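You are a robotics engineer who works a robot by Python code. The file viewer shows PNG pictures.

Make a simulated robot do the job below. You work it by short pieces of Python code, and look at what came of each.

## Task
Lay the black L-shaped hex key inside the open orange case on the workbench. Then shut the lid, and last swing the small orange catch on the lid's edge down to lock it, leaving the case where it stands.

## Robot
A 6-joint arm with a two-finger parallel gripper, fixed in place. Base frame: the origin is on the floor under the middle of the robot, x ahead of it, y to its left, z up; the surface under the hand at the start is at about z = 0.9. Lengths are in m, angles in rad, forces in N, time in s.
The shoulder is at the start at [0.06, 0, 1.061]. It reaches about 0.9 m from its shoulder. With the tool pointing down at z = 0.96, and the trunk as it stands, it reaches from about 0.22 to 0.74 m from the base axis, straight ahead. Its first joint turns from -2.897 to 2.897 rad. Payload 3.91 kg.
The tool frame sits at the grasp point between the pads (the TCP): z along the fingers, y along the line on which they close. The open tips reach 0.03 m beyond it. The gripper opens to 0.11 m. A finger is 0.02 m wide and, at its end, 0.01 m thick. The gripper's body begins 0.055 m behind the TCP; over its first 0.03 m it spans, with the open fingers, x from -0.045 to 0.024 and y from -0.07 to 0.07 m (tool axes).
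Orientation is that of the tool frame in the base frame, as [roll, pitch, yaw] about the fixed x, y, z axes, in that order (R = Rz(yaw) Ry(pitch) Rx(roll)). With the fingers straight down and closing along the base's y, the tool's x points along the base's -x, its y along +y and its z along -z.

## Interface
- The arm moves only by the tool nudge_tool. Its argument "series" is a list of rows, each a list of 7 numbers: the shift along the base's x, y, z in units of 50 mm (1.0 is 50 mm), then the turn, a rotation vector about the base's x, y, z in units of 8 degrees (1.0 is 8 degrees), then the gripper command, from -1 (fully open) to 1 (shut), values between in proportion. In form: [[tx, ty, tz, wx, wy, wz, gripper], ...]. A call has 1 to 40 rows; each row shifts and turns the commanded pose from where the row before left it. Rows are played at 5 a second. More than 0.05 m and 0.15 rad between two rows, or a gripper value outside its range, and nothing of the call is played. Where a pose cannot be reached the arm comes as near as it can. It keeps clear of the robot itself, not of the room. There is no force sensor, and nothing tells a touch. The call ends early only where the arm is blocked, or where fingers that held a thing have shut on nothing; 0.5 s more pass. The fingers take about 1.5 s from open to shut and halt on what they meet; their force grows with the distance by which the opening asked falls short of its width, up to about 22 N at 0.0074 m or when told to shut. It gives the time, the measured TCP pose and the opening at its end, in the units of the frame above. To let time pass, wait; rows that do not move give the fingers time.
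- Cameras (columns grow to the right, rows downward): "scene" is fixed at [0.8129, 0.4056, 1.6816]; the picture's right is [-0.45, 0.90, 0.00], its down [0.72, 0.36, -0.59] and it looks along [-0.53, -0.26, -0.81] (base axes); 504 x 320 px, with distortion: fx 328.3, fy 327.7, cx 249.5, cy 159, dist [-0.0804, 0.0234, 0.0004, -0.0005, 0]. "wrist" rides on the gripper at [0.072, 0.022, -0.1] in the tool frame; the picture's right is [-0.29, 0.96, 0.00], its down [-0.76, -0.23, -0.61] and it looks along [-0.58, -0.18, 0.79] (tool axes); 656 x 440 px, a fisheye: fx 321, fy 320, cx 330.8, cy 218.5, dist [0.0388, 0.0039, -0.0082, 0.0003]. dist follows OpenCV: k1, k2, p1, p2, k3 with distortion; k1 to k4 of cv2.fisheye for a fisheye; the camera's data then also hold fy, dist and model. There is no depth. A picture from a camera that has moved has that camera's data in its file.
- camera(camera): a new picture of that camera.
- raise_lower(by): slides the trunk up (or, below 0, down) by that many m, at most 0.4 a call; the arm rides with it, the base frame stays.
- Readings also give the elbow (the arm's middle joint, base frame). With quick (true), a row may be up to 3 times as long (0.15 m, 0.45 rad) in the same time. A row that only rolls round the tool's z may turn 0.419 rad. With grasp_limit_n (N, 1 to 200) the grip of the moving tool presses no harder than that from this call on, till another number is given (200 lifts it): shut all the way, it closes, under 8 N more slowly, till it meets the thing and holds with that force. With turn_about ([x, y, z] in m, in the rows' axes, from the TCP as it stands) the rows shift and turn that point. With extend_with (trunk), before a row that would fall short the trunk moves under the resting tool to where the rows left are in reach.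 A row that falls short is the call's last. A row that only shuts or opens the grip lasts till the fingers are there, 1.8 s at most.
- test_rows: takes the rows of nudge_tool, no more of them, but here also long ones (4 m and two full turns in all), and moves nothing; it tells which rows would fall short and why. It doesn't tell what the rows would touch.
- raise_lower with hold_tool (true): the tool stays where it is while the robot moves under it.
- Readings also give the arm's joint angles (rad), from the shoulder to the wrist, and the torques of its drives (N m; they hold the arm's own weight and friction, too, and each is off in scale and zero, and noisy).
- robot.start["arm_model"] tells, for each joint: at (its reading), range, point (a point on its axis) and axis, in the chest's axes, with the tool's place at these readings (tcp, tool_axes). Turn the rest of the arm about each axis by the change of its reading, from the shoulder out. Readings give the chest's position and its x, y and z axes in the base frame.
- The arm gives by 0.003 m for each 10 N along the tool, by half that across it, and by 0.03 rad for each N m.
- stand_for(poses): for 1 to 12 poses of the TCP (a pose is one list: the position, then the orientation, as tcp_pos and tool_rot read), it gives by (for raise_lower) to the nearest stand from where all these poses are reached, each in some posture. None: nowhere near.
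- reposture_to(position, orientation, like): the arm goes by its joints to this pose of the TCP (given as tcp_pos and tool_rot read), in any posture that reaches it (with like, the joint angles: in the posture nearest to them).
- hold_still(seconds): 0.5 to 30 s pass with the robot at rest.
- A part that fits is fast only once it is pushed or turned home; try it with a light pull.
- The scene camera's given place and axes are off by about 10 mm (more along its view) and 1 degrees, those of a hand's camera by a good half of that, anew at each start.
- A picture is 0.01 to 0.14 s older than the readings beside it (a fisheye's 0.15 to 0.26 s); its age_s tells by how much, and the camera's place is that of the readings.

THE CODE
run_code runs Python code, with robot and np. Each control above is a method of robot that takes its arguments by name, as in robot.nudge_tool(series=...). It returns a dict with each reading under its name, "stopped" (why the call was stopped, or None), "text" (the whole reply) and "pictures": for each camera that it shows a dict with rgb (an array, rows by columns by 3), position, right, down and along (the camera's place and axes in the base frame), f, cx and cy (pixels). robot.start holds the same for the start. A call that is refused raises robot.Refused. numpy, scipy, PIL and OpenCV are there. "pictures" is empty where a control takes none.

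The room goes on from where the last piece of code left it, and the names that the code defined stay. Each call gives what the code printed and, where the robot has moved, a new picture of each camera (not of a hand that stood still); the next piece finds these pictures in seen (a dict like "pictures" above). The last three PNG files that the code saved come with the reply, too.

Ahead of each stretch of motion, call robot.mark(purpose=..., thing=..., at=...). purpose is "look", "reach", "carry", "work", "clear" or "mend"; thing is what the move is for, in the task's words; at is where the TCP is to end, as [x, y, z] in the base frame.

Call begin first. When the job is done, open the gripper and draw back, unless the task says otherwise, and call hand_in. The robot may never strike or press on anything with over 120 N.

Request:
begin()

```text
The code runs in /workdir/runs/start0.
time_s: 0.0
tcp_pos: [0.361, -0.0273, 1.2529]
tool_rot: [3.141, 0.0, -3.141]
finger_gap: 0.1101
joint angles: [0.089, -0.01, 0.0, 1.396, 0.0, 1.756, -0.089]
joint torques: [-0.67, -5.58, -0.46, -9.56, 0.01, 0.02, -0.04]
elbow: [0.0264, 0.003, 1.4231]
trunk travel left (down, up): [-0.501, 0.089]
chest position: [0.001, 0.0002, 1.0608]
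chest axes: [[1.0, 0.0, -0.0001], [0.0, 1.0, -0.0004], [0.0001, 0.0004, 1.0]]
at 0 s; pictures: scene, wrist
```

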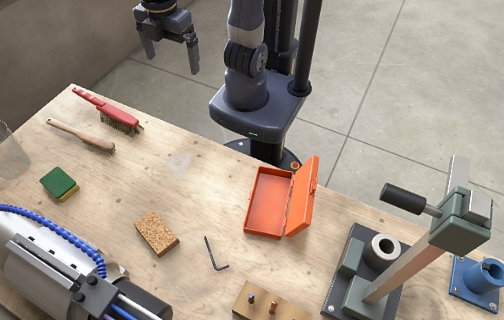

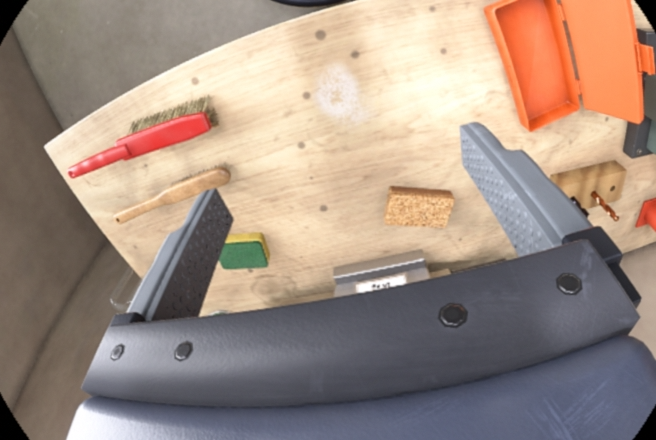

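```python
import cv2, numpy as np
from PIL import Image
print(robot.start.keys())
print(robot.start['arm_model'])
for k,p in robot.start['pictures'].items():
    print(k,{a:b for a,b in p.items() if a!='rgb'})
S0=robot.start['pictures']['scene']; W0=robot.start['pictures']['wrist']
def crop(p,box,s,name):
    im=Image.fromarray(p['rgb'] if isinstance(p,dict) else p).crop(box)
    im=im.resize((int(im.width*s),int(im.height*s)),Image.BICUBIC); im.save(name)
crop(S0,(190,140,350,290),7,'a.png')
crop(W0,(456,0,656,240),5,'b.png')
crop(S0,(0,0,504,320),3,'c.png')
```

```text
dict_keys(['stopped', 'text', 'time_s', 'tcp_pos', 'tool_rot', 'finger_gap', 'joint angles', 'joint torques', 'elbow', 'trunk travel left (down, up)', 'chest position', 'chest axes', 'pictures', 'arm_model'])
{'at': [0.08884, -0.01082, 0.0, 1.39591, 0.0, 1.7565, -0.08884], 'range': [[-2.86234, 2.86234], [-1.46608, 2.05949], [0.0, 0.0], [0.03491, 2.6529], [-2.86234, 2.86234], [-2.00713, 2.00713], [-3.00197, 3.00197]], 'point': [[0.0599, -0.0004, -0.1655], [0.0599, -0.0004, 0.0002], [0.0587, -0.0004, 0.1094], [0.026, 0.0024, 0.3638], [0.1368, -0.0074, 0.3542], [0.3605, -0.0274, 0.3964], [0.3605, -0.0274, 0.3264]], 'axis': [[0.0001, 0.0004, -1.0], [0.0888, 0.9961, 0.0004], [0.0, 0.0, 0.0], [0.0888, 0.9961, 0.0004], [0.9789, -0.0873, 0.1848], [0.0888, 0.9961, 0.0004], [0.0002, 0.0004, -1.0]], 'slides': [False, False, False, False, False, False, False], 'tcp': [0.3605, -0.0273, 0.1914], 'tool_axes': [[-1.0, 0.0, -0.0002], [0.0, 1.0, 0.0004], [0.0002, 0.0004, -1.0]]}
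scene {'position': array([0.8129, 0.4056, 1.6816]), 'right': array([-0.4453,  0.8954,  0.    ]), 'down': array([ 0.7238,  0.3599, -0.5887]), 'along': array([-0.5271, -0.2621, -0.8084]), 'f': 328.3, 'cx': 249.5, 'cy': 159.0, 'fy': 327.7, 'dist': array([-0.0804,  0.0234,  0.0004, -0.0005,  0.    ]), 'model': 'radial', 'age_s': 0.047}
wrist {'position': array([ 0.2896, -0.0044,  1.3529]), 'right': array([ 0.2901,  0.957 , -0.0029]), 'down': array([ 0.7604, -0.2288,  0.6078]), 'along': array([ 0.581 , -0.1785, -0.794 ]), 'f': 321.0, 'cx': 330.8, 'cy': 218.5, 'fy': 320.0, 'dist': array([ 0.0388,  0.0039, -0.0082,  0.0003]), 'model': 'fisheye', 'age_s': 0.16}
at 0 s; pictures: a.png, b.png, c.png
```

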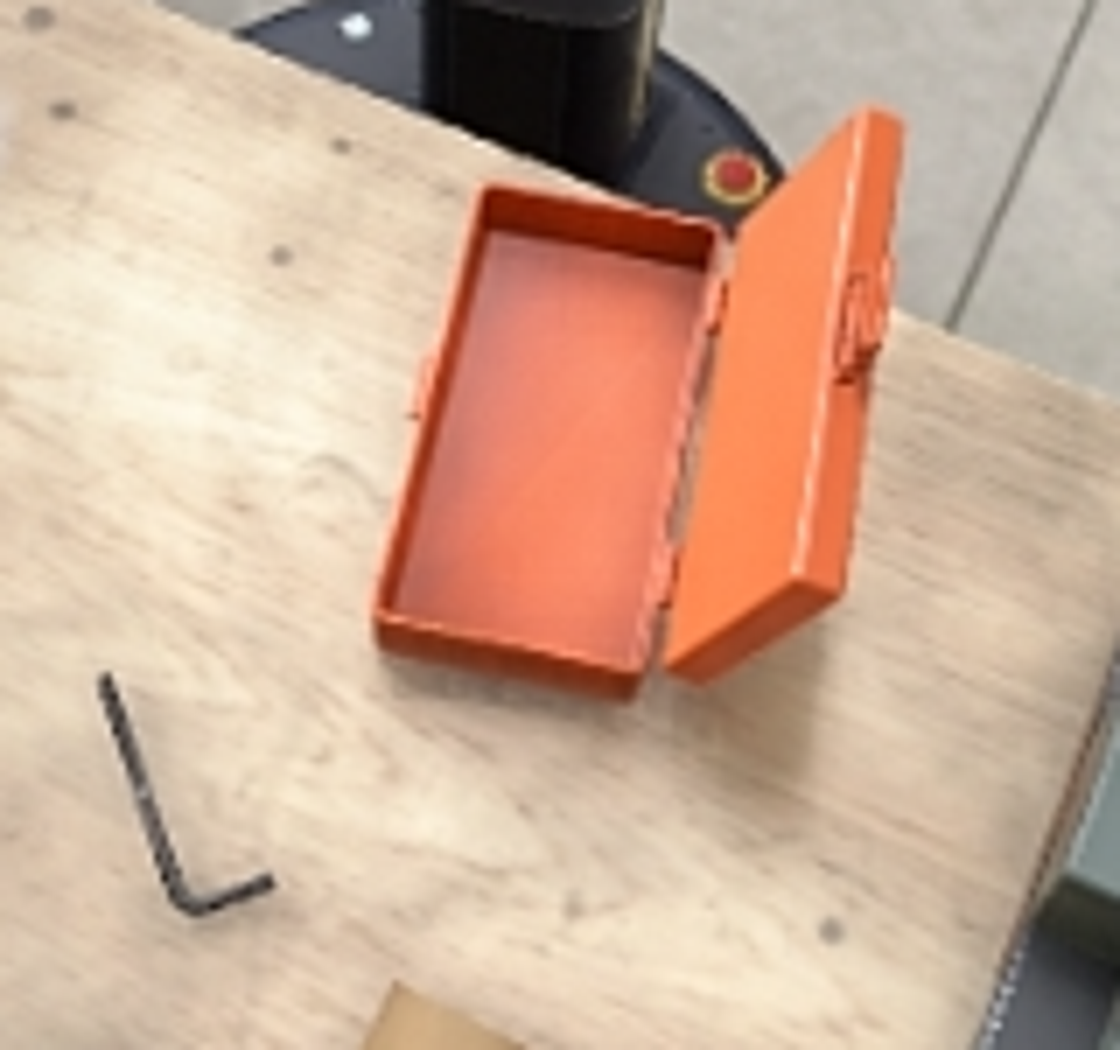

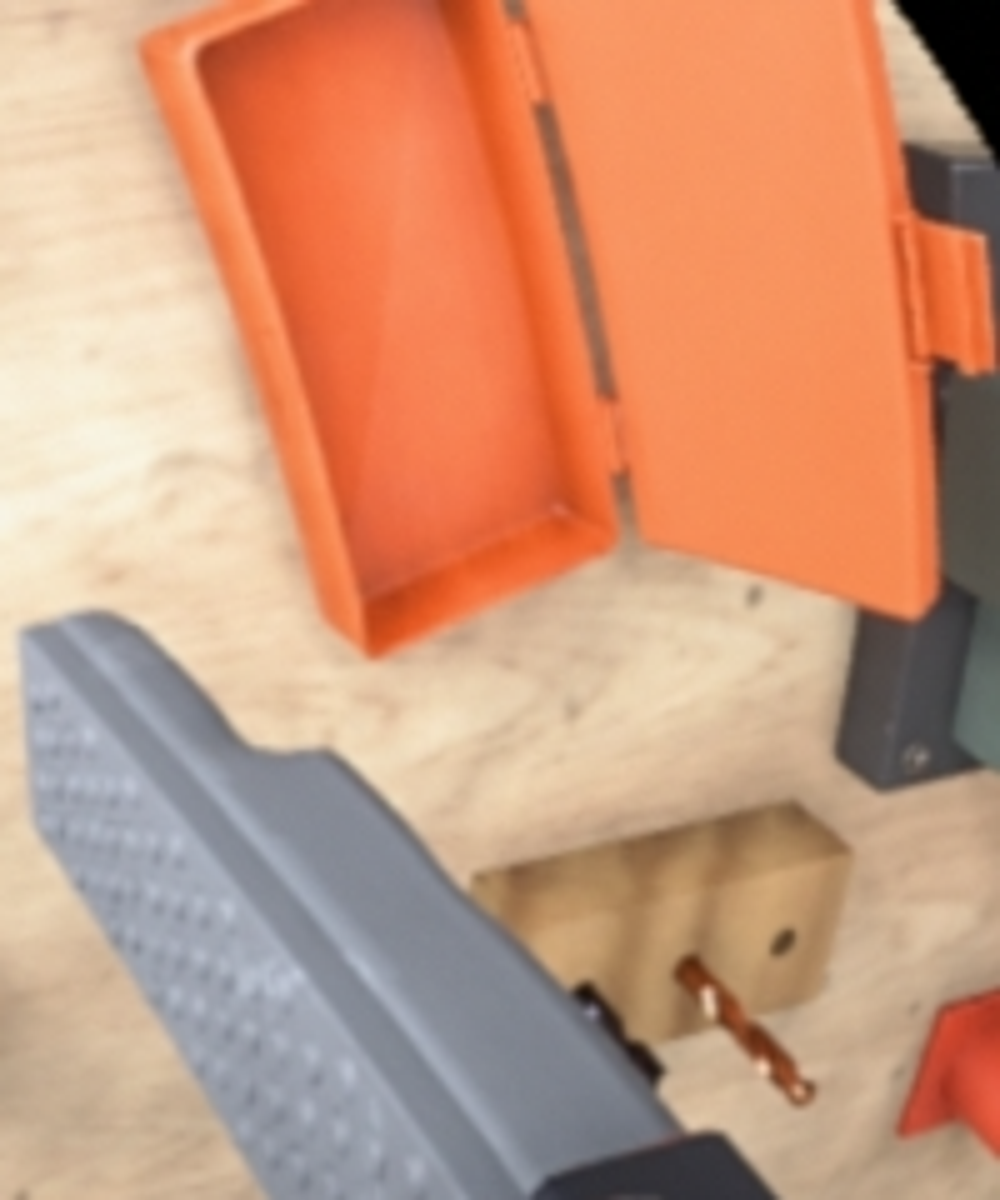

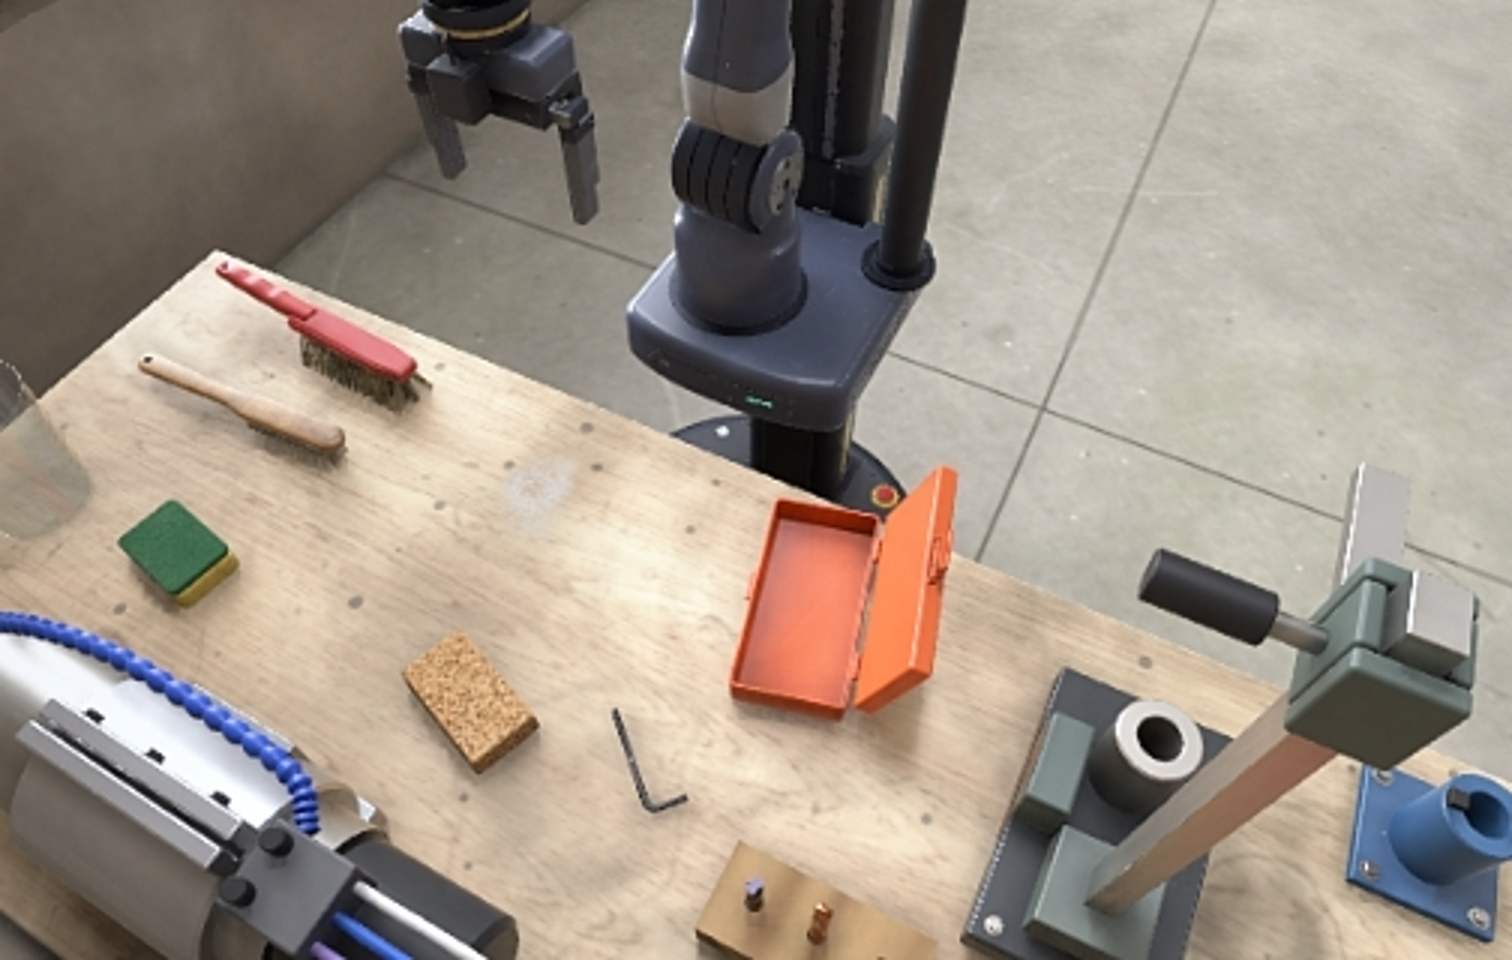

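```python
from scipy.spatial.transform import Rotation as Rot
from scipy.optimize import least_squares
np.set_printoptions(precision=4,suppress=True)
def Kof(p): return np.array([[p['f'],0,p['cx']],[0,p['fy'],p['cy']],[0,0,1.]])
def Rof(p): return np.array([p['right'],p['down'],p['along']]).T
def ray(p,uv):
    a=np.array(uv,float).reshape(1,1,2)
    if p['model']=='fisheye': n=cv2.fisheye.undistortPoints(a,Kof(p),np.array(p['dist'],float).reshape(4,1))
    else: n=cv2.undistortPoints(a,Kof(p),np.array(p['dist'],float))
    d=Rof(p)@np.array([*n.ravel(),1]); return np.array(p['position']),d/np.linalg.norm(d)
def onz(p,uv,z):
    o,d=ray(p,uv); return o+d*(z-o[2])/d[2]
def proj(p,X):
    X=np.atleast_2d(X); c=(X-p['position'])@Rof(p)
    if p['model']=='fisheye':
        r=np.hypot(c[:,0],c[:,1]); th=np.arctan2(r,c[:,2]); k=p['dist']
        td=th*(1+k[0]*th**2+k[1]*th**4+k[2]*th**6+k[3]*th**8)
        s=td/np.maximum(r,1e-12); return np.c_[p['f']*c[:,0]*s+p['cx'],p['fy']*c[:,1]*s+p['cy']]
    return cv2.projectPoints(c.reshape(-1,1,3),np.zeros(3),np.zeros(3),Kof(p),np.array(p['dist'],float))[0].reshape(-1,2)
def tri(*obs):
    A=np.zeros((3,3));b=np.zeros(3);rs=[ray(p,uv) for p,uv in obs]
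    for o,d in rs:
        M=np.eye(3)-np.outer(d,d);A+=M;b+=M@o
    X=np.linalg.solve(A,b)
    return X,[round(float(np.linalg.norm(np.cross(X-o,d))),4) for o,d in rs]
def un(box,s,uv): return (box[0]+(uv[0]+.5)/s-.5, box[1]+(uv[1]+.5)/s-.5)
sa=lambda u,v: un((190,140),7,(u,v)); wb=lambda u,v: un((456,0),5,(u,v)); sc=lambda u,v: un((0,0),3,(u,v))
pairs={'knot1':(sc(586,428),(320,35)),'knot2':(sc(597,467),(327,55)),'knot3':(sc(690,529),(443.5,51)),'knot4':(sc(355,602),(323,208)),'knot5':(sc(439,506),(301,145)),'knot6':(sc(509,465),(306,95)),
'rimFL':(sa(375,615),wb(370,655)),'rimNL':(sa(483,185),wb(195,45)),'rimFR':(sa(642,670),wb(615,548)),'lidtipF':(sa(797,580),wb(922,617)),'lidbotF':(sa(665,670),wb(645,540)),'brush':(sc(222,267),(73,173)),'brush2':(sc(147,359),(119,219))}
for k,(a,b) in pairs.items(): print(k,tri((S0,a),(W0,b)),onz(S0,a,.9),onz(W0,b,.9))
for k,a in {'keyend':sa(105,677),'keycorner':sa(190,912),'keyshort':sa(272,882),'cork':sc(537,725),'block':sc(741,842),'pressbase':sc(1066,668),'pressbase2':sc(965,935)}.items(): print(k,onz(S0,a,.903))
crop(W0,(0,0,656,440),2.4,'c.png')
```

```text
knot1 (array([ 0.3214, -0.0287,  0.8985]), [0.0026, 0.0026]) [ 0.321  -0.0256  0.9   ] [ 0.3228 -0.0308  0.9   ]
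knot2 (array([ 0.3479, -0.0186,  0.8696]), [0.0155, 0.0155]) [0.3585 0.0108 0.9   ] [ 0.3521 -0.0301  0.9   ]
knot3 (array([0.3842, 0.1285, 0.9027]), [0.0012, 0.0012]) [0.3819 0.1284 0.9   ] [0.3855 0.1283 0.9   ]
knot4 (array([ 0.5902, -0.1083,  0.9039]), [0.0035, 0.0035]) [ 0.5883 -0.107   0.9   ] [ 0.5951 -0.1125  0.9   ]
knot5 (array([ 0.4688, -0.1051,  0.9014]), [0.0036, 0.0036]) [ 0.4673 -0.1022  0.9   ] [ 0.4714 -0.1087  0.9   ]
knot6 (array([ 0.3967, -0.0727,  0.9   ]), [0.0033, 0.0033]) [ 0.3955 -0.0694  0.9   ] [ 0.3985 -0.0756  0.9   ]
rimFL (array([0.5198, 0.2416, 0.9356]), [0.0008, 0.0008]) [0.5052 0.2344 0.9   ] [0.54   0.2618 0.9   ]
rimNL (array([0.3346, 0.1973, 0.934 ]), [0.0014, 0.0014]) [0.3141 0.1869 0.9   ] [0.3373 0.2149 0.9   ]
rimFR (array([0.4982, 0.3339, 0.9383]), [0.0006, 0.0006]) [0.4815 0.3306 0.9   ] [0.5179 0.3645 0.9   ]
lidtipF (array([0.4882, 0.3757, 1.0333]), [0.0019, 0.0019]) [0.4235 0.3682 0.9   ] [0.5697 0.537  0.9   ]
lidbotF (array([0.4958, 0.342 , 0.9425]), [0.0004, 0.0004]) [0.4778 0.3381 0.9   ] [0.5169 0.3783 0.9   ]
brush (array([ 0.3535, -0.4614,  0.9774]), [0.0017, 0.0017]) [ 0.3039 -0.5537  0.9   ] [ 0.3669 -0.5588  0.9   ]
brush2 (array([ 0.4753, -0.4675,  0.9464]), [0.0014, 0.0014]) [ 0.4544 -0.5204  0.9   ] [ 0.4971 -0.5228  0.9   ]
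keyend [0.5713 0.1593 0.903 ]
keycorner [0.6316 0.2286 0.903 ]
keyshort [0.61   0.2486 0.903 ]
cork [0.6121 0.1082 0.903 ]
block [0.6218 0.3033 0.903 ]
pressbase [0.3657 0.4893 0.903 ]
pressbase2 [0.6101 0.4834 0.903 ]
at 0 s; pictures: c.png
```

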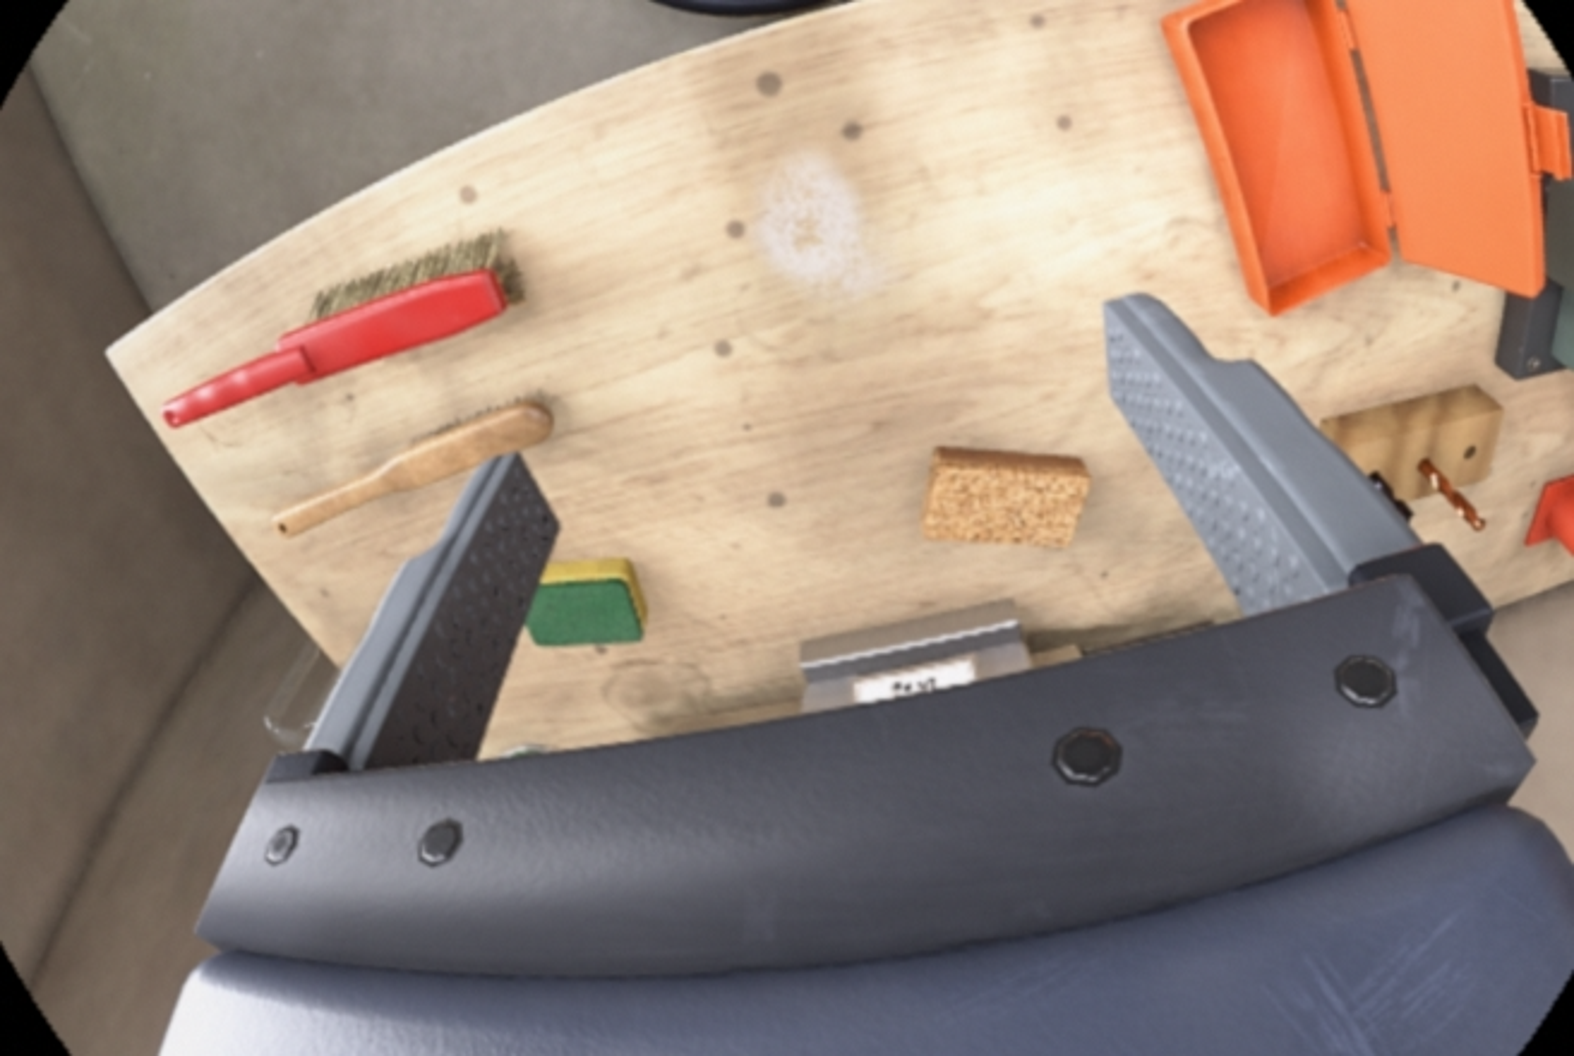

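```python
wc=lambda u,v: un((0,0),2.4,(u,v))
for k,a in {'plateL':wc(801,643),'plateR':wc(1012,600),'plateRtop':wc(1018,622),'base':wc(1210,622),'blockNL':wc(1322,420),'blockNR':wc(1477,385),'pressb':wc(1497,362)}.items(): print(k,onz(W0,a,.9),onz(W0,a,.95))
print('drill',tri((S0,sc(822,907)),(W0,wc(1478,522))))
print('cork',tri((S0,sc(537,722)),(W0,wc(1088,473))))
for k,a in {'motor':sc(515,930),'holder':sc(360,868),'handle':sc(1150,575),'head':sc(1290,720),'ram':sc(1385,470)}.items():
    print(k,[onz(S0,a,z) for z in (1.0,1.1,1.2,1.3,1.4)])
state={'r':robot.start}
def Rm(r): return Rot.from_euler('xyz',r['tool_rot'])
RD=Rot.from_matrix(np.diag([-1.,1,-1]))
def Ryaw(d): return Rot.from_euler('z',d,degrees=True)*RD
def gcmd(w): return float(np.clip(1-2*w/0.11,-1,1))
def rows_from(poses,p0,R0):
    rows=[]
    for p,R,g in poses:
        rows.append([*((np.array(p)-p0)/0.05),*(np.degrees((R*R0.inv()).as_rotvec())/8),g]); p0=np.array(p);R0=R
    return [[float(x) for x in r] for r in rows]
def lin(p0,R0,g0,p1,R1,g1,n,ease=True):
    out=[];rv=(R1*R0.inv()).as_rotvec()
    for i in range(1,n+1):
        t=i/n; s=(0.5*t+0.5*(3*t*t-2*t**3)) if ease else t
        out.append((np.array(p0)+(np.array(p1)-p0)*s,Rot.from_rotvec(rv*s)*R0,g0+(g1-g0)*t))
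    return out
def cur(): return np.array(state['r']['tcp_pos']),Rm(state['r'])
def play(poses,**kw):
    r=robot.nudge_tool(series=rows_from(poses,*cur()),**kw); state['r']=r; print(r['text']); return r
def test(poses):
    print(robot.test_rows(series=rows_from(poses,*cur()))['text'])
p0,R0=cur()
test([((0.609,0.202,1.03),Ryaw(49),0),((0.609,0.202,.931),Ryaw(49),0),((0.609,0.202,1.0),Ryaw(49),0),((0.42,0.25,1.0),Ryaw(13.5),0),((0.42,0.25,.935),Ryaw(13.5),0)])
```

```text
plateL [ 0.7431 -0.1376  0.9   ] [ 0.693  -0.1229  0.95  ]
plateR [0.747  0.0424 0.9   ] [0.6965 0.0373 0.95  ]
plateRtop [0.7746 0.0448 0.9   ] [0.721  0.0393 0.95  ]
base [0.8363 0.2233 0.9   ] [0.776  0.1981 0.95  ]
blockNL [0.6401 0.3127 0.9   ] [0.6014 0.2777 0.95  ]
blockNR [0.6435 0.479  0.9   ] [0.6045 0.4256 0.95  ]
pressb [0.6252 0.4993 0.9   ] [0.5882 0.4437 0.95  ]
drill (array([0.6658, 0.3831, 1.0238]), [0.0007, 0.0007])
cork (array([0.6168, 0.111 , 0.9228]), [0.0038, 0.0038])
motor [array([0.7629, 0.2103, 1.    ]), array([0.7703, 0.239 , 1.1   ]), array([0.7776, 0.2676, 1.2   ]), array([0.7849, 0.2963, 1.3   ]), array([0.7923, 0.3249, 1.4   ])]
holder [array([0.7784, 0.0943, 1.    ]), array([0.7834, 0.14  , 1.1   ]), array([0.7885, 0.1857, 1.2   ]), array([0.7936, 0.2313, 1.3   ]), array([0.7986, 0.277 , 1.4   ])]
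handle [array([0.3112, 0.5182, 1.    ]), array([0.3848, 0.5017, 1.1   ]), array([0.4584, 0.4852, 1.2   ]), array([0.532 , 0.4686, 1.3   ]), array([0.6056, 0.4521, 1.4   ])]
head [array([0.389 , 0.6438, 1.    ]), array([0.4512, 0.6088, 1.1   ]), array([0.5134, 0.5739, 1.2   ]), array([0.5756, 0.5389, 1.3   ]), array([0.6378, 0.504 , 1.4   ])]
ram [array([0.1085, 0.6871, 1.    ]), array([0.2119, 0.6458, 1.1   ]), array([0.3152, 0.6045, 1.2   ]), array([0.4186, 0.5632, 1.3   ]), array([0.5219, 0.5219, 1.4   ])]
every row is in reach
at 0 s; pictures: scene, wrist
```

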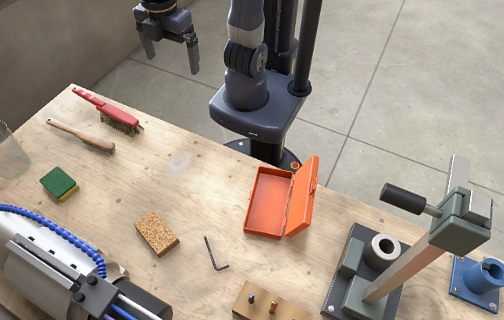

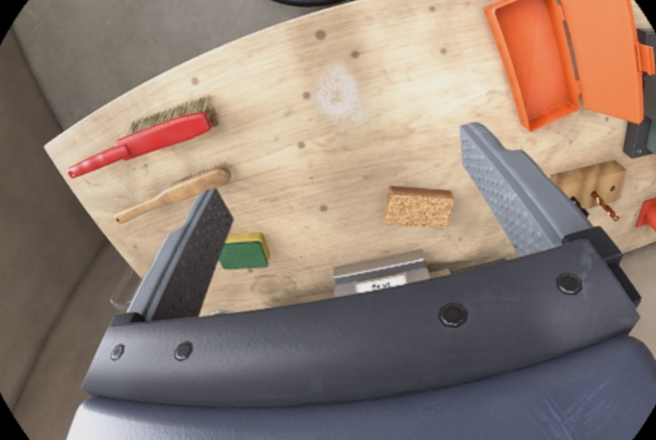

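```python
robot.mark(purpose='reach',thing='black L-shaped hex key',at=[0.609,0.202,0.932])
p0,R0=cur()
r=play(lin(p0,R0,-1,(0.50,0.105,1.13),Ryaw(27),gcmd(0.07),8))
print(r['pictures'].keys())
```

```text
time_s: 2.8
tcp_pos: [0.5008, 0.106, 1.13]
tool_rot: [-3.137, -0.005, -2.677]
finger_gap: 0.0697
joint angles: [-0.237, 0.424, 0.0, 1.265, -0.003, 1.454, -0.227]
joint torques: [-0.63, -12.9, -0.36, -9.65, 0.07, 0.03, -0.04]
elbow: [0.1774, 0.0262, 1.4076]
joints allow a turn about the tool's z of: [3.142, -2.618]
trunk travel left (down, up): [-0.501, 0.089]
chest position: [0.0015, 0.0005, 1.0608]
chest axes: [[1.0, 0.0, -0.0006], [0.0, 1.0, -0.0006], [0.0006, 0.0006, 1.0]]
dict_keys([])
at 3 s; pictures: scene, wrist
```

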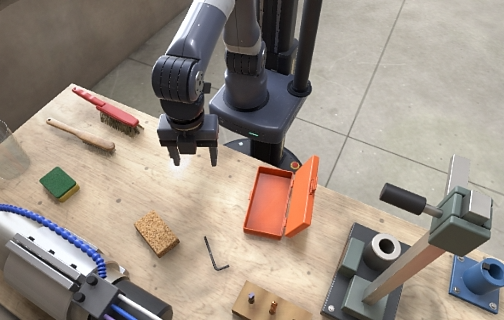

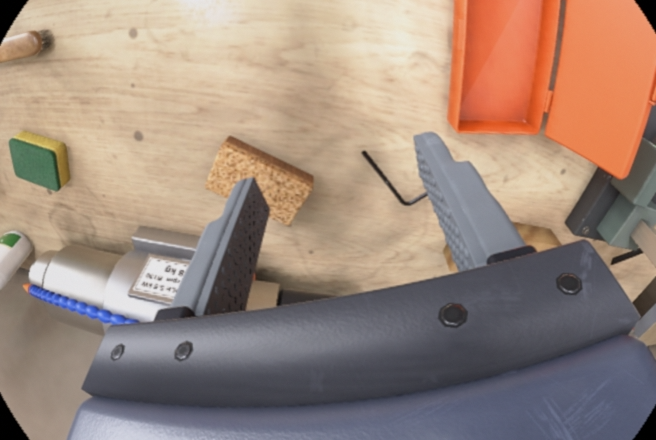

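```python
W1=seen['wrist'];S1=seen['scene'];r1=state['r']
print({a:b for a,b in W1.items() if a!='rgb'})
crop(W1,(340,110,460,230),8,'a.png')
crop(W1,(436,0,656,200),5,'b.png')
def blob(p,uv,r=6):
    g=p['rgb'].astype(float).mean(2);u,v=int(round(uv[0])),int(round(uv[1]))
    w=g[v-r:v+r+1,u-r:u+r+1];bg=np.median(w);m=np.clip(bg-w-0.35*(bg-w.min()),0,None)
    yy,xx=np.mgrid[-r:r+1,-r:r+1];return (u+(m*xx).sum()/m.sum(),v+(m*yy).sum()/m.sum())
for a,b,c in [((323,208),(138,136),sc(355,602)),((301,145),(133,33),sc(439,506))]:
    a=blob(W0,a);b=blob(W1,b,8);c=blob(S0,c,4);print(a,b,c,tri((W0,a),(W1,b)),tri((W1,b),(S0,c)))
print(tri((W1,(364,152)),(S0,sa(105,677))),onz(W1,(364,152),.903))
print(tri((W1,(406,204)),(S0,sa(190,912))),onz(W1,(406,204),.903))
```

```text
{'position': array([0.4265, 0.0939, 1.231 ]), 'right': array([-0.1698,  0.9855, -0.0038]), 'down': array([0.7828, 0.1372, 0.6069]), 'along': array([ 0.5986,  0.1001, -0.7948]), 'f': 321.0, 'cx': 330.8, 'cy': 218.5, 'fy': 320.0, 'dist': array([ 0.0388,  0.0039, -0.0082,  0.0003]), 'model': 'fisheye', 'age_s': 0.156}
(np.float64(323.1884455078728), np.float64(207.92219820932385)) (np.float64(137.9100797365228), np.float64(135.86020107470966)) (np.float64(118.05626687570769), np.float64(200.36242487588189)) (array([ 0.5847, -0.1085,  0.9143]), [0.0006, 0.0006]) (array([ 0.5885, -0.1101,  0.9029]), [0.0044, 0.0044])
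(np.float64(300.94611528822054), np.float64(144.71177944862154)) (np.float64(132.76559361066197), np.float64(32.63207408496252)) (np.float64(146.0275265434526), np.float64(167.96972080220212)) (array([ 0.4651, -0.1052,  0.9141]), [0.0002, 0.0002]) (array([ 0.466 , -0.1074,  0.9015]), [0.0046, 0.0046])
(array([0.5726, 0.1576, 0.9035]), [0.0021, 0.0021]) [0.5741 0.156  0.903 ]
(array([0.6329, 0.2267, 0.903 ]), [0.0024, 0.0024]) [0.6344 0.2248 0.903 ]
at 3 s; pictures: a.png, b.png
```

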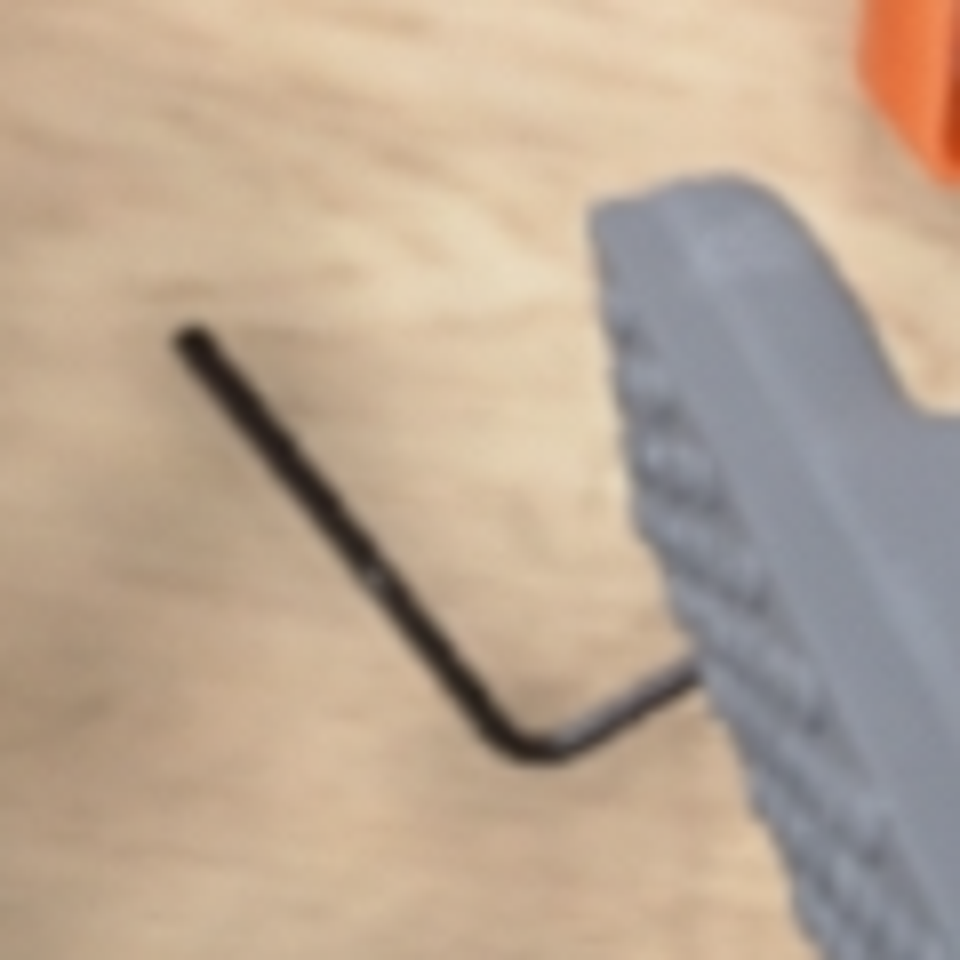

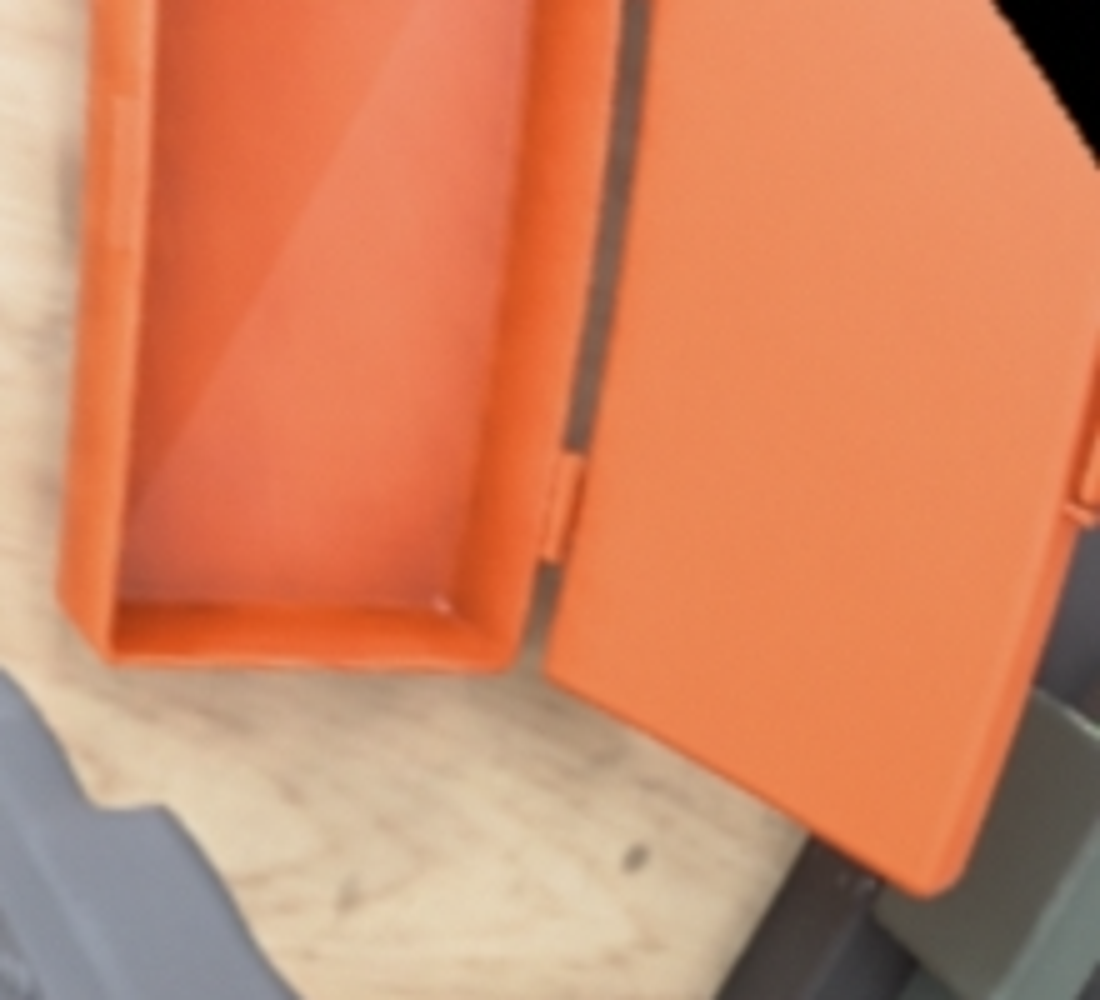

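```python
p0,R0=cur()
r=play(lin(p0,R0,gcmd(0.07),(0.609,0.199,0.985),Ryaw(49),gcmd(0.036),7))
```

```text
time_s: 4.6
tcp_pos: [0.6094, 0.1978, 0.986]
tool_rot: [3.131, 0.006, -2.281]
finger_gap: 0.0362
joint angles: [-0.34, 0.901, 0.0, 0.944, 0.012, 1.293, -0.524]
joint torques: [-0.6, -19.27, -0.23, -8.98, 0.08, -0.03, -0.01]
elbow: [0.3103, 0.0894, 1.3111]
joints allow a turn about the tool's z of: [3.491, -2.443]
trunk travel left (down, up): [-0.501, 0.089]
chest position: [0.0014, 0.0019, 1.0625]
chest axes: [[1.0, 0.0, -0.0011], [0.0, 1.0, -0.0009], [0.0011, 0.0009, 1.0]]
at 5 s; pictures: scene, wrist
```

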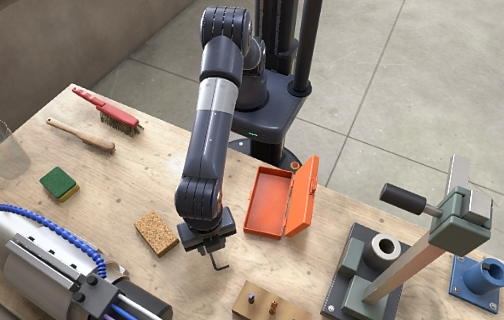

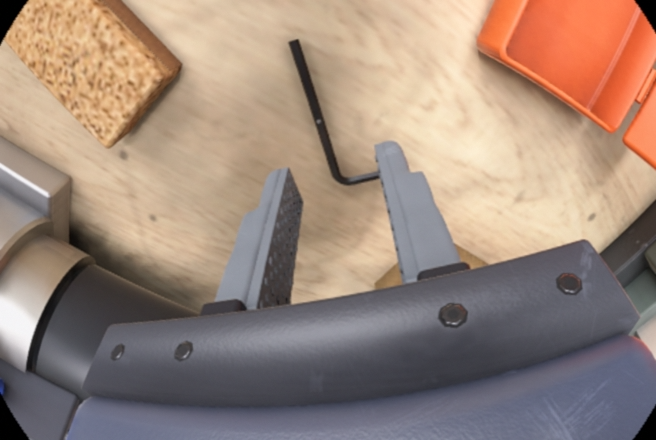

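```python
def avgpic(cam,n=4):
    ps=[robot.camera(camera=cam) for i in range(n)]
    p=dict(ps[-1]['pictures'][cam]); p['rgb']=np.mean([q['pictures'][cam]['rgb'].astype(float) for q in ps],0).round().astype(np.uint8)
    return p,ps[-1]
W2,rr=avgpic('wrist'); print(rr['text']); print(W2['position'],seen['wrist']['position'])
r2=state['r']
for W,r_ in((W0,robot.start),(W1,r1),(W2,r2)):
    R=Rm(r_).as_matrix(); print(R.T@(W['position']-r_['tcp_pos']),(R.T@Rof(W)).T.ravel())
def ortho(p,x0,x1,y0,y1,res,z):
    xs=np.arange(x0,x1,res);ys=np.arange(y0,y1,res);X,Y=np.meshgrid(xs,ys,indexing='ij')
    uv=proj(p,np.c_[X.ravel(),Y.ravel(),np.full(X.size,z)]).astype(np.float32)
    return cv2.remap(p['rgb'],uv[:,0].reshape(X.shape),uv[:,1].reshape(X.shape),cv2.INTER_CUBIC)
B=(0.28,0.8,-0.3,0.5,0.001,0.9)
O=[ortho(p,*B) for p in (S0,W0,W1,W2)]
Image.fromarray(np.vstack([np.hstack(O[:2]),np.hstack(O[2:])])).save('a.png')
crop(W2,(250,20,450,230),6,'b.png')
```

```text
taken
[0.547  0.1576 1.0841] [0.547  0.1576 1.0841]
[ 0.0714  0.023  -0.1   ] [-0.2907  0.9568  0.0035 -0.7603 -0.2289 -0.6079 -0.5809 -0.1793  0.7939]
[ 0.0724  0.022  -0.1007] [-0.2898  0.9571 -0.002  -0.7583 -0.2309 -0.6096 -0.584  -0.1751  0.7927]
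[ 0.0706  0.0221 -0.0983] [-0.2889  0.9573  0.001  -0.7608 -0.2289 -0.6073 -0.5812 -0.1762  0.7944]
at 5 s; pictures: a.png, b.png
```

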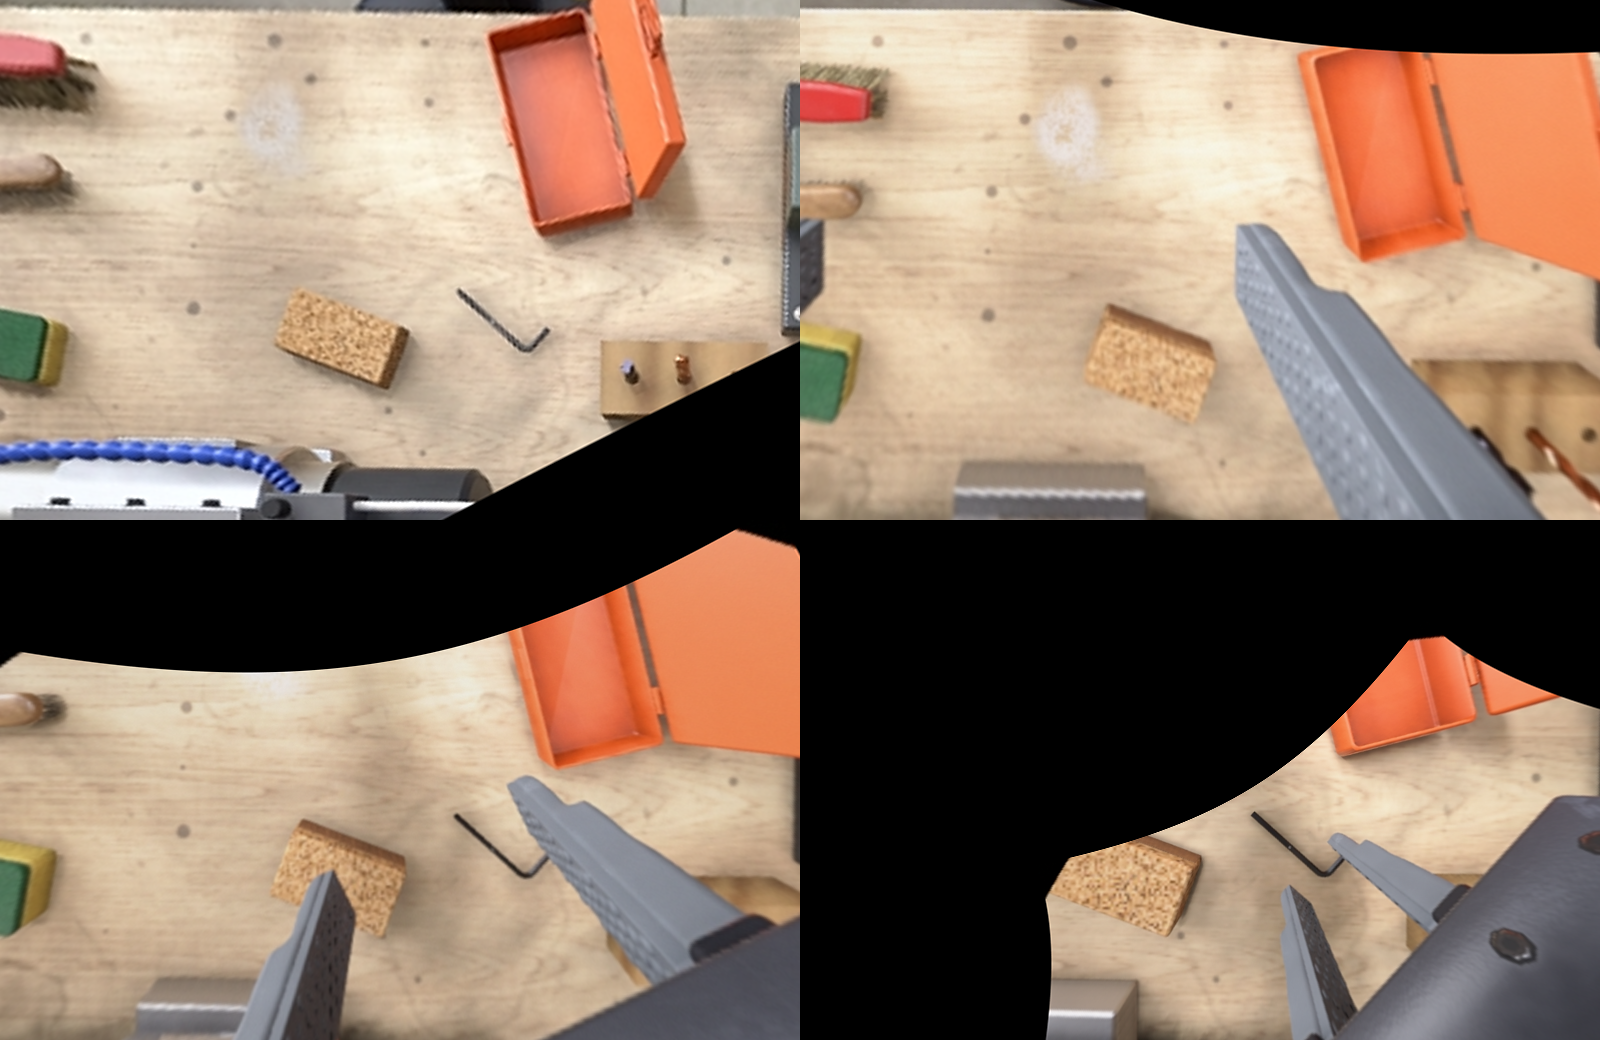

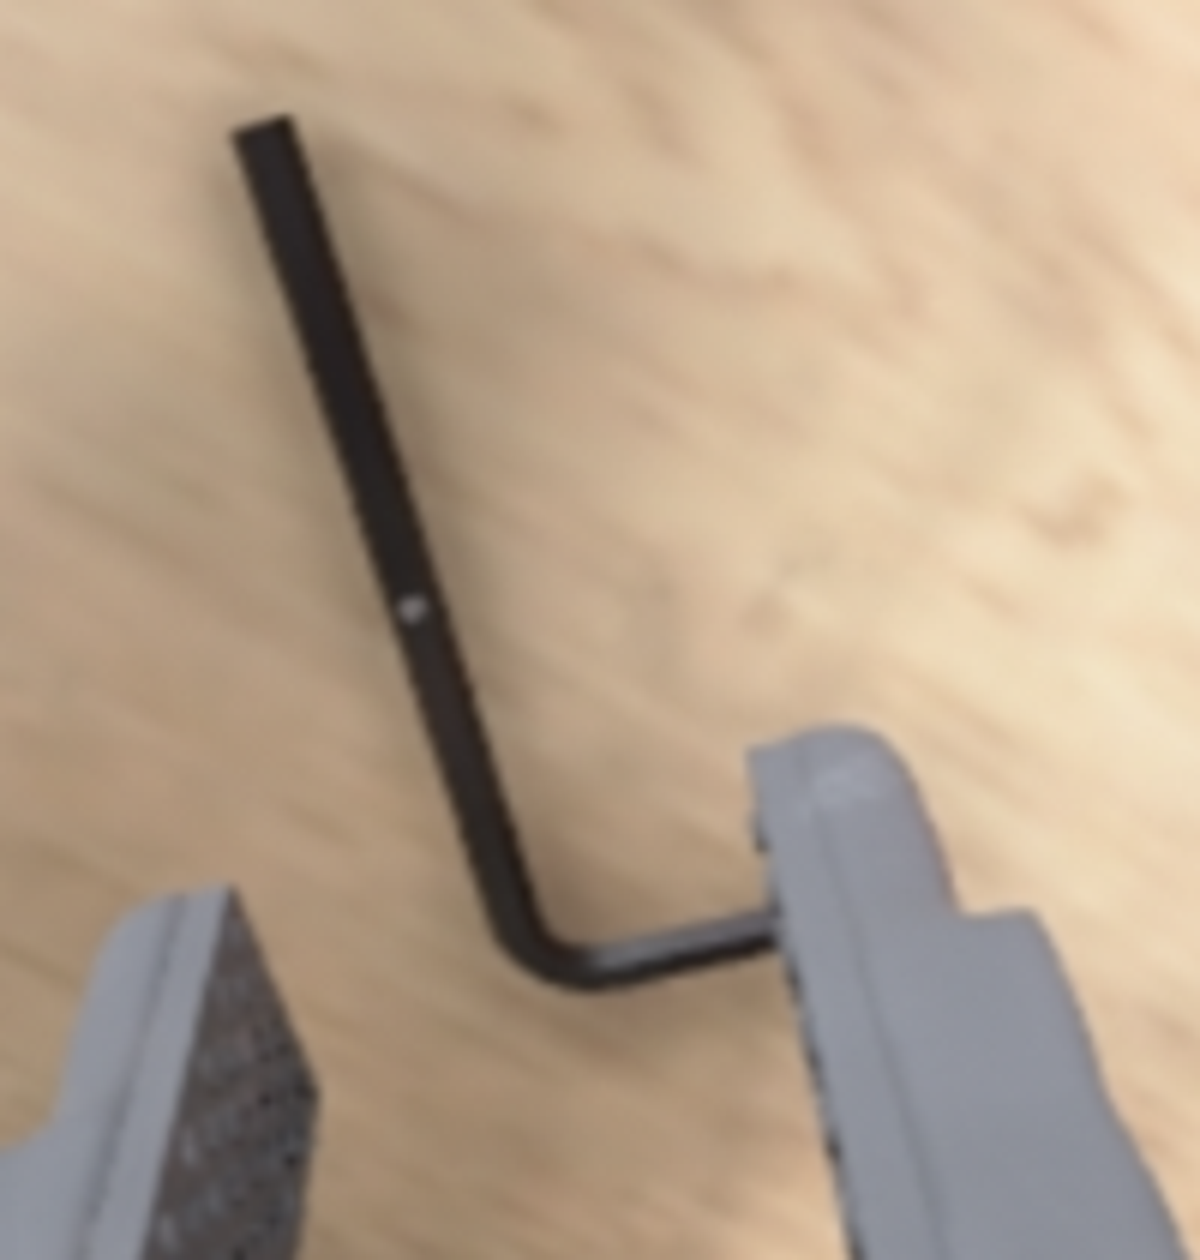

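```python
def o2uv(p,u,v): return proj(p,[0.28+v*.001,-0.3+u*.001,0.9])[0]
views={'S':S0,'0':W0,'1':W1,'2':W2}
kn=[{'S':(275,41),'0':(270,42)},{'S':(311,79),'0':(307,82)},{'S':(230,116),'0':(225,119)},{'S':(197,187),'0':(191,191),'1':(186,187)},{'S':(193,308),'0':(188,315),'1':(183,311)},{'S':(429,102),'0':(428,105)},{'S':(425,43),'0':(424,44)},{'S':(86,39),'0':(78,41)},
{'S':(726,260),'0':(735,267),'1':(733,261),'2':(736,257)},{'S':(388,410),'2':(380,415)},{'1':(418,459),'2':(415,459),'0':(422,464)},{'0':(189,252),'1':(183,247)}]
tracks=[]
for k in kn:
    tracks.append(({n:blob(views[n],o2uv(views[n],*uv),{'S':4,'0':6,'1':7,'2':8}[n]) for n,uv in k.items()},0.0))
a1=lambda u,v: un((340,110),8,(u,v)); b2=lambda u,v: un((250,20),6,(u,v))
tracks.append(({'S':sa(104,675),'1':a1(186,333),'2':b2(262,124)},0.0025))
tracks.append(({'S':sa(143,793),'1':a1(374,574),'2':b2(412,608)},0.005))
# fingertip corners in tool frame
ft=[((0.01,-0.0181,0.03),b2(232,885)),((-0.01,-0.0181,0.03),b2(320,1088)),((0.01,0.0181,0.03),b2(748,750)),((0.01,0.03485,0.03),a1(590,205)),((0.01,0.055,0.03),wb(20,630)),((-0.01,0.055,0.03),wb(33,822)),((0.01,-0.055,0.03),wc(519,452)),((-0.01,-0.055,0.03),wc(560,524))]
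Rn=np.array([[-0.2898,0.9571,0.0],[-0.7598,-0.2296,-0.6083],[-0.582,-0.1768,0.7937]]).T
Rn=Rot.from_matrix(Rn).as_matrix()
WT=dict(W0);WT.update(position=np.array([0.0717,0.022,-0.1]),right=Rn[:,0],down=Rn[:,1],along=Rn[:,2])
def adj(p,c):
    q=dict(p);R=Rof(p);q['position']=np.array(p['position'])+R@c[:3];R=R@Rot.from_rotvec(c[3:6]).as_matrix()
    q['right'],q['down'],q['along']=R.T;return q
for X,uv in ft: print(proj(WT,X)[0]-uv)
def solve(useft):
    names=[n for n in views if n!='S']
    def cams(x):
        c={'S':adj(S0,x[6:12])}
        for i,n in enumerate(names): c[n]=adj(adj(views[n],x[13+6*i:19+6*i]),x[:6])
        return c
    o=13+6*len(names)
    def f(x):
        c=cams(x);res=[x[:3]/.004,x[3:6]/.008,x[6:9]/.01,x[9:12]/.015]
        for i in range(len(names)): res+= [x[13+6*i:16+6*i]/.0005,x[16+6*i:19+6*i]/.0015]
        for j,(t,h) in enumerate(tracks):
            X=[x[o+2*j],x[o+2*j+1],x[12]+h]
            for n,uv in t.items(): res.append((proj(c[n],X)[0]-uv)/.4)
        if useft:
            w=adj(WT,x[:6])
            for X,uv in ft: res.append((proj(w,X)[0]-uv)/1.0)
        return np.concatenate(res)
    x0=np.zeros(o+2*len(tracks));x0[12]=.9
    for j,(t,h) in enumerate(tracks):
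        n=list(t)[0];x0[o+2*j:o+2*j+2]=onz(views[n],t[n],.9)[:2]
    s=least_squares(f,x0,x_scale=.001,loss='soft_l1');sd=np.sqrt(np.diag(np.linalg.inv(s.jac.T@s.jac)))
    print('cost',s.cost,len(s.fun),'\nw',s.x[:6],'\ns',s.x[6:12],'\nz',s.x[12],sd[12],'\n',s.x[13:o].reshape(-1,6),'\nkey',s.x[o+24:o+28])
    return s.x,cams(s.x)
solve(False);xs,C=solve(True)
for X,uv in ft: print(proj(adj(WT,xs[:6]),X)[0]-uv)
```

```text
[-1.7926  1.7374]
[-1.8331  1.835 ]
[-11.4191   3.4871]
[-13.8619   3.712 ]
[-16.655    3.0624]
[-14.6407   2.7461]
[2.1609 1.2394]
[2.6724 1.7628]
cost 12.232012153463096 100 
w [ 0.0007  0.      0.0023 -0.0023 -0.0069 -0.0053] 
s [-0.002  -0.0102 -0.0109 -0.006  -0.005  -0.0042] 
z 0.9043551649370417 0.0047785163701558366 
 [[-0.0001 -0.0001 -0.0001  0.0003 -0.001   0.0007]
 [ 0.0001  0.0001  0.0003 -0.0005  0.0023 -0.0011]
 [-0.     -0.0001 -0.0002  0.0001 -0.0007  0.0001]] 
key [0.5736 0.1527 0.6052 0.1876]
cost 23.265410909909292 116 
w [-0.0026 -0.0015  0.0114 -0.0058  0.0005 -0.0121] 
s [-0.0034 -0.0041 -0.0128 -0.0075 -0.0072 -0.0128] 
z 0.8946801628193475 0.001326712133782972 
 [[ 0.0001  0.0001 -0.0001 -0.0002 -0.0001  0.0011]
 [ 0.0001  0.0001  0.0001 -0.0001  0.0023 -0.0009]
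 [-0.0001 -0.0003 -0.      0.0005 -0.0014 -0.0002]] 
key [0.5795 0.1528 0.6111 0.1883]
[ 0.9744 -1.3221]
[1.5012 1.6962]
[-1.5899 -0.2265]
[-0.8782 -0.0932]
[-0.4133 -0.6134]
[0.3038 2.1619]
[-0.8678 -0.9814]
[0.7772 1.9363]
at 5 s; pictures: none, as the robot has not moved
```

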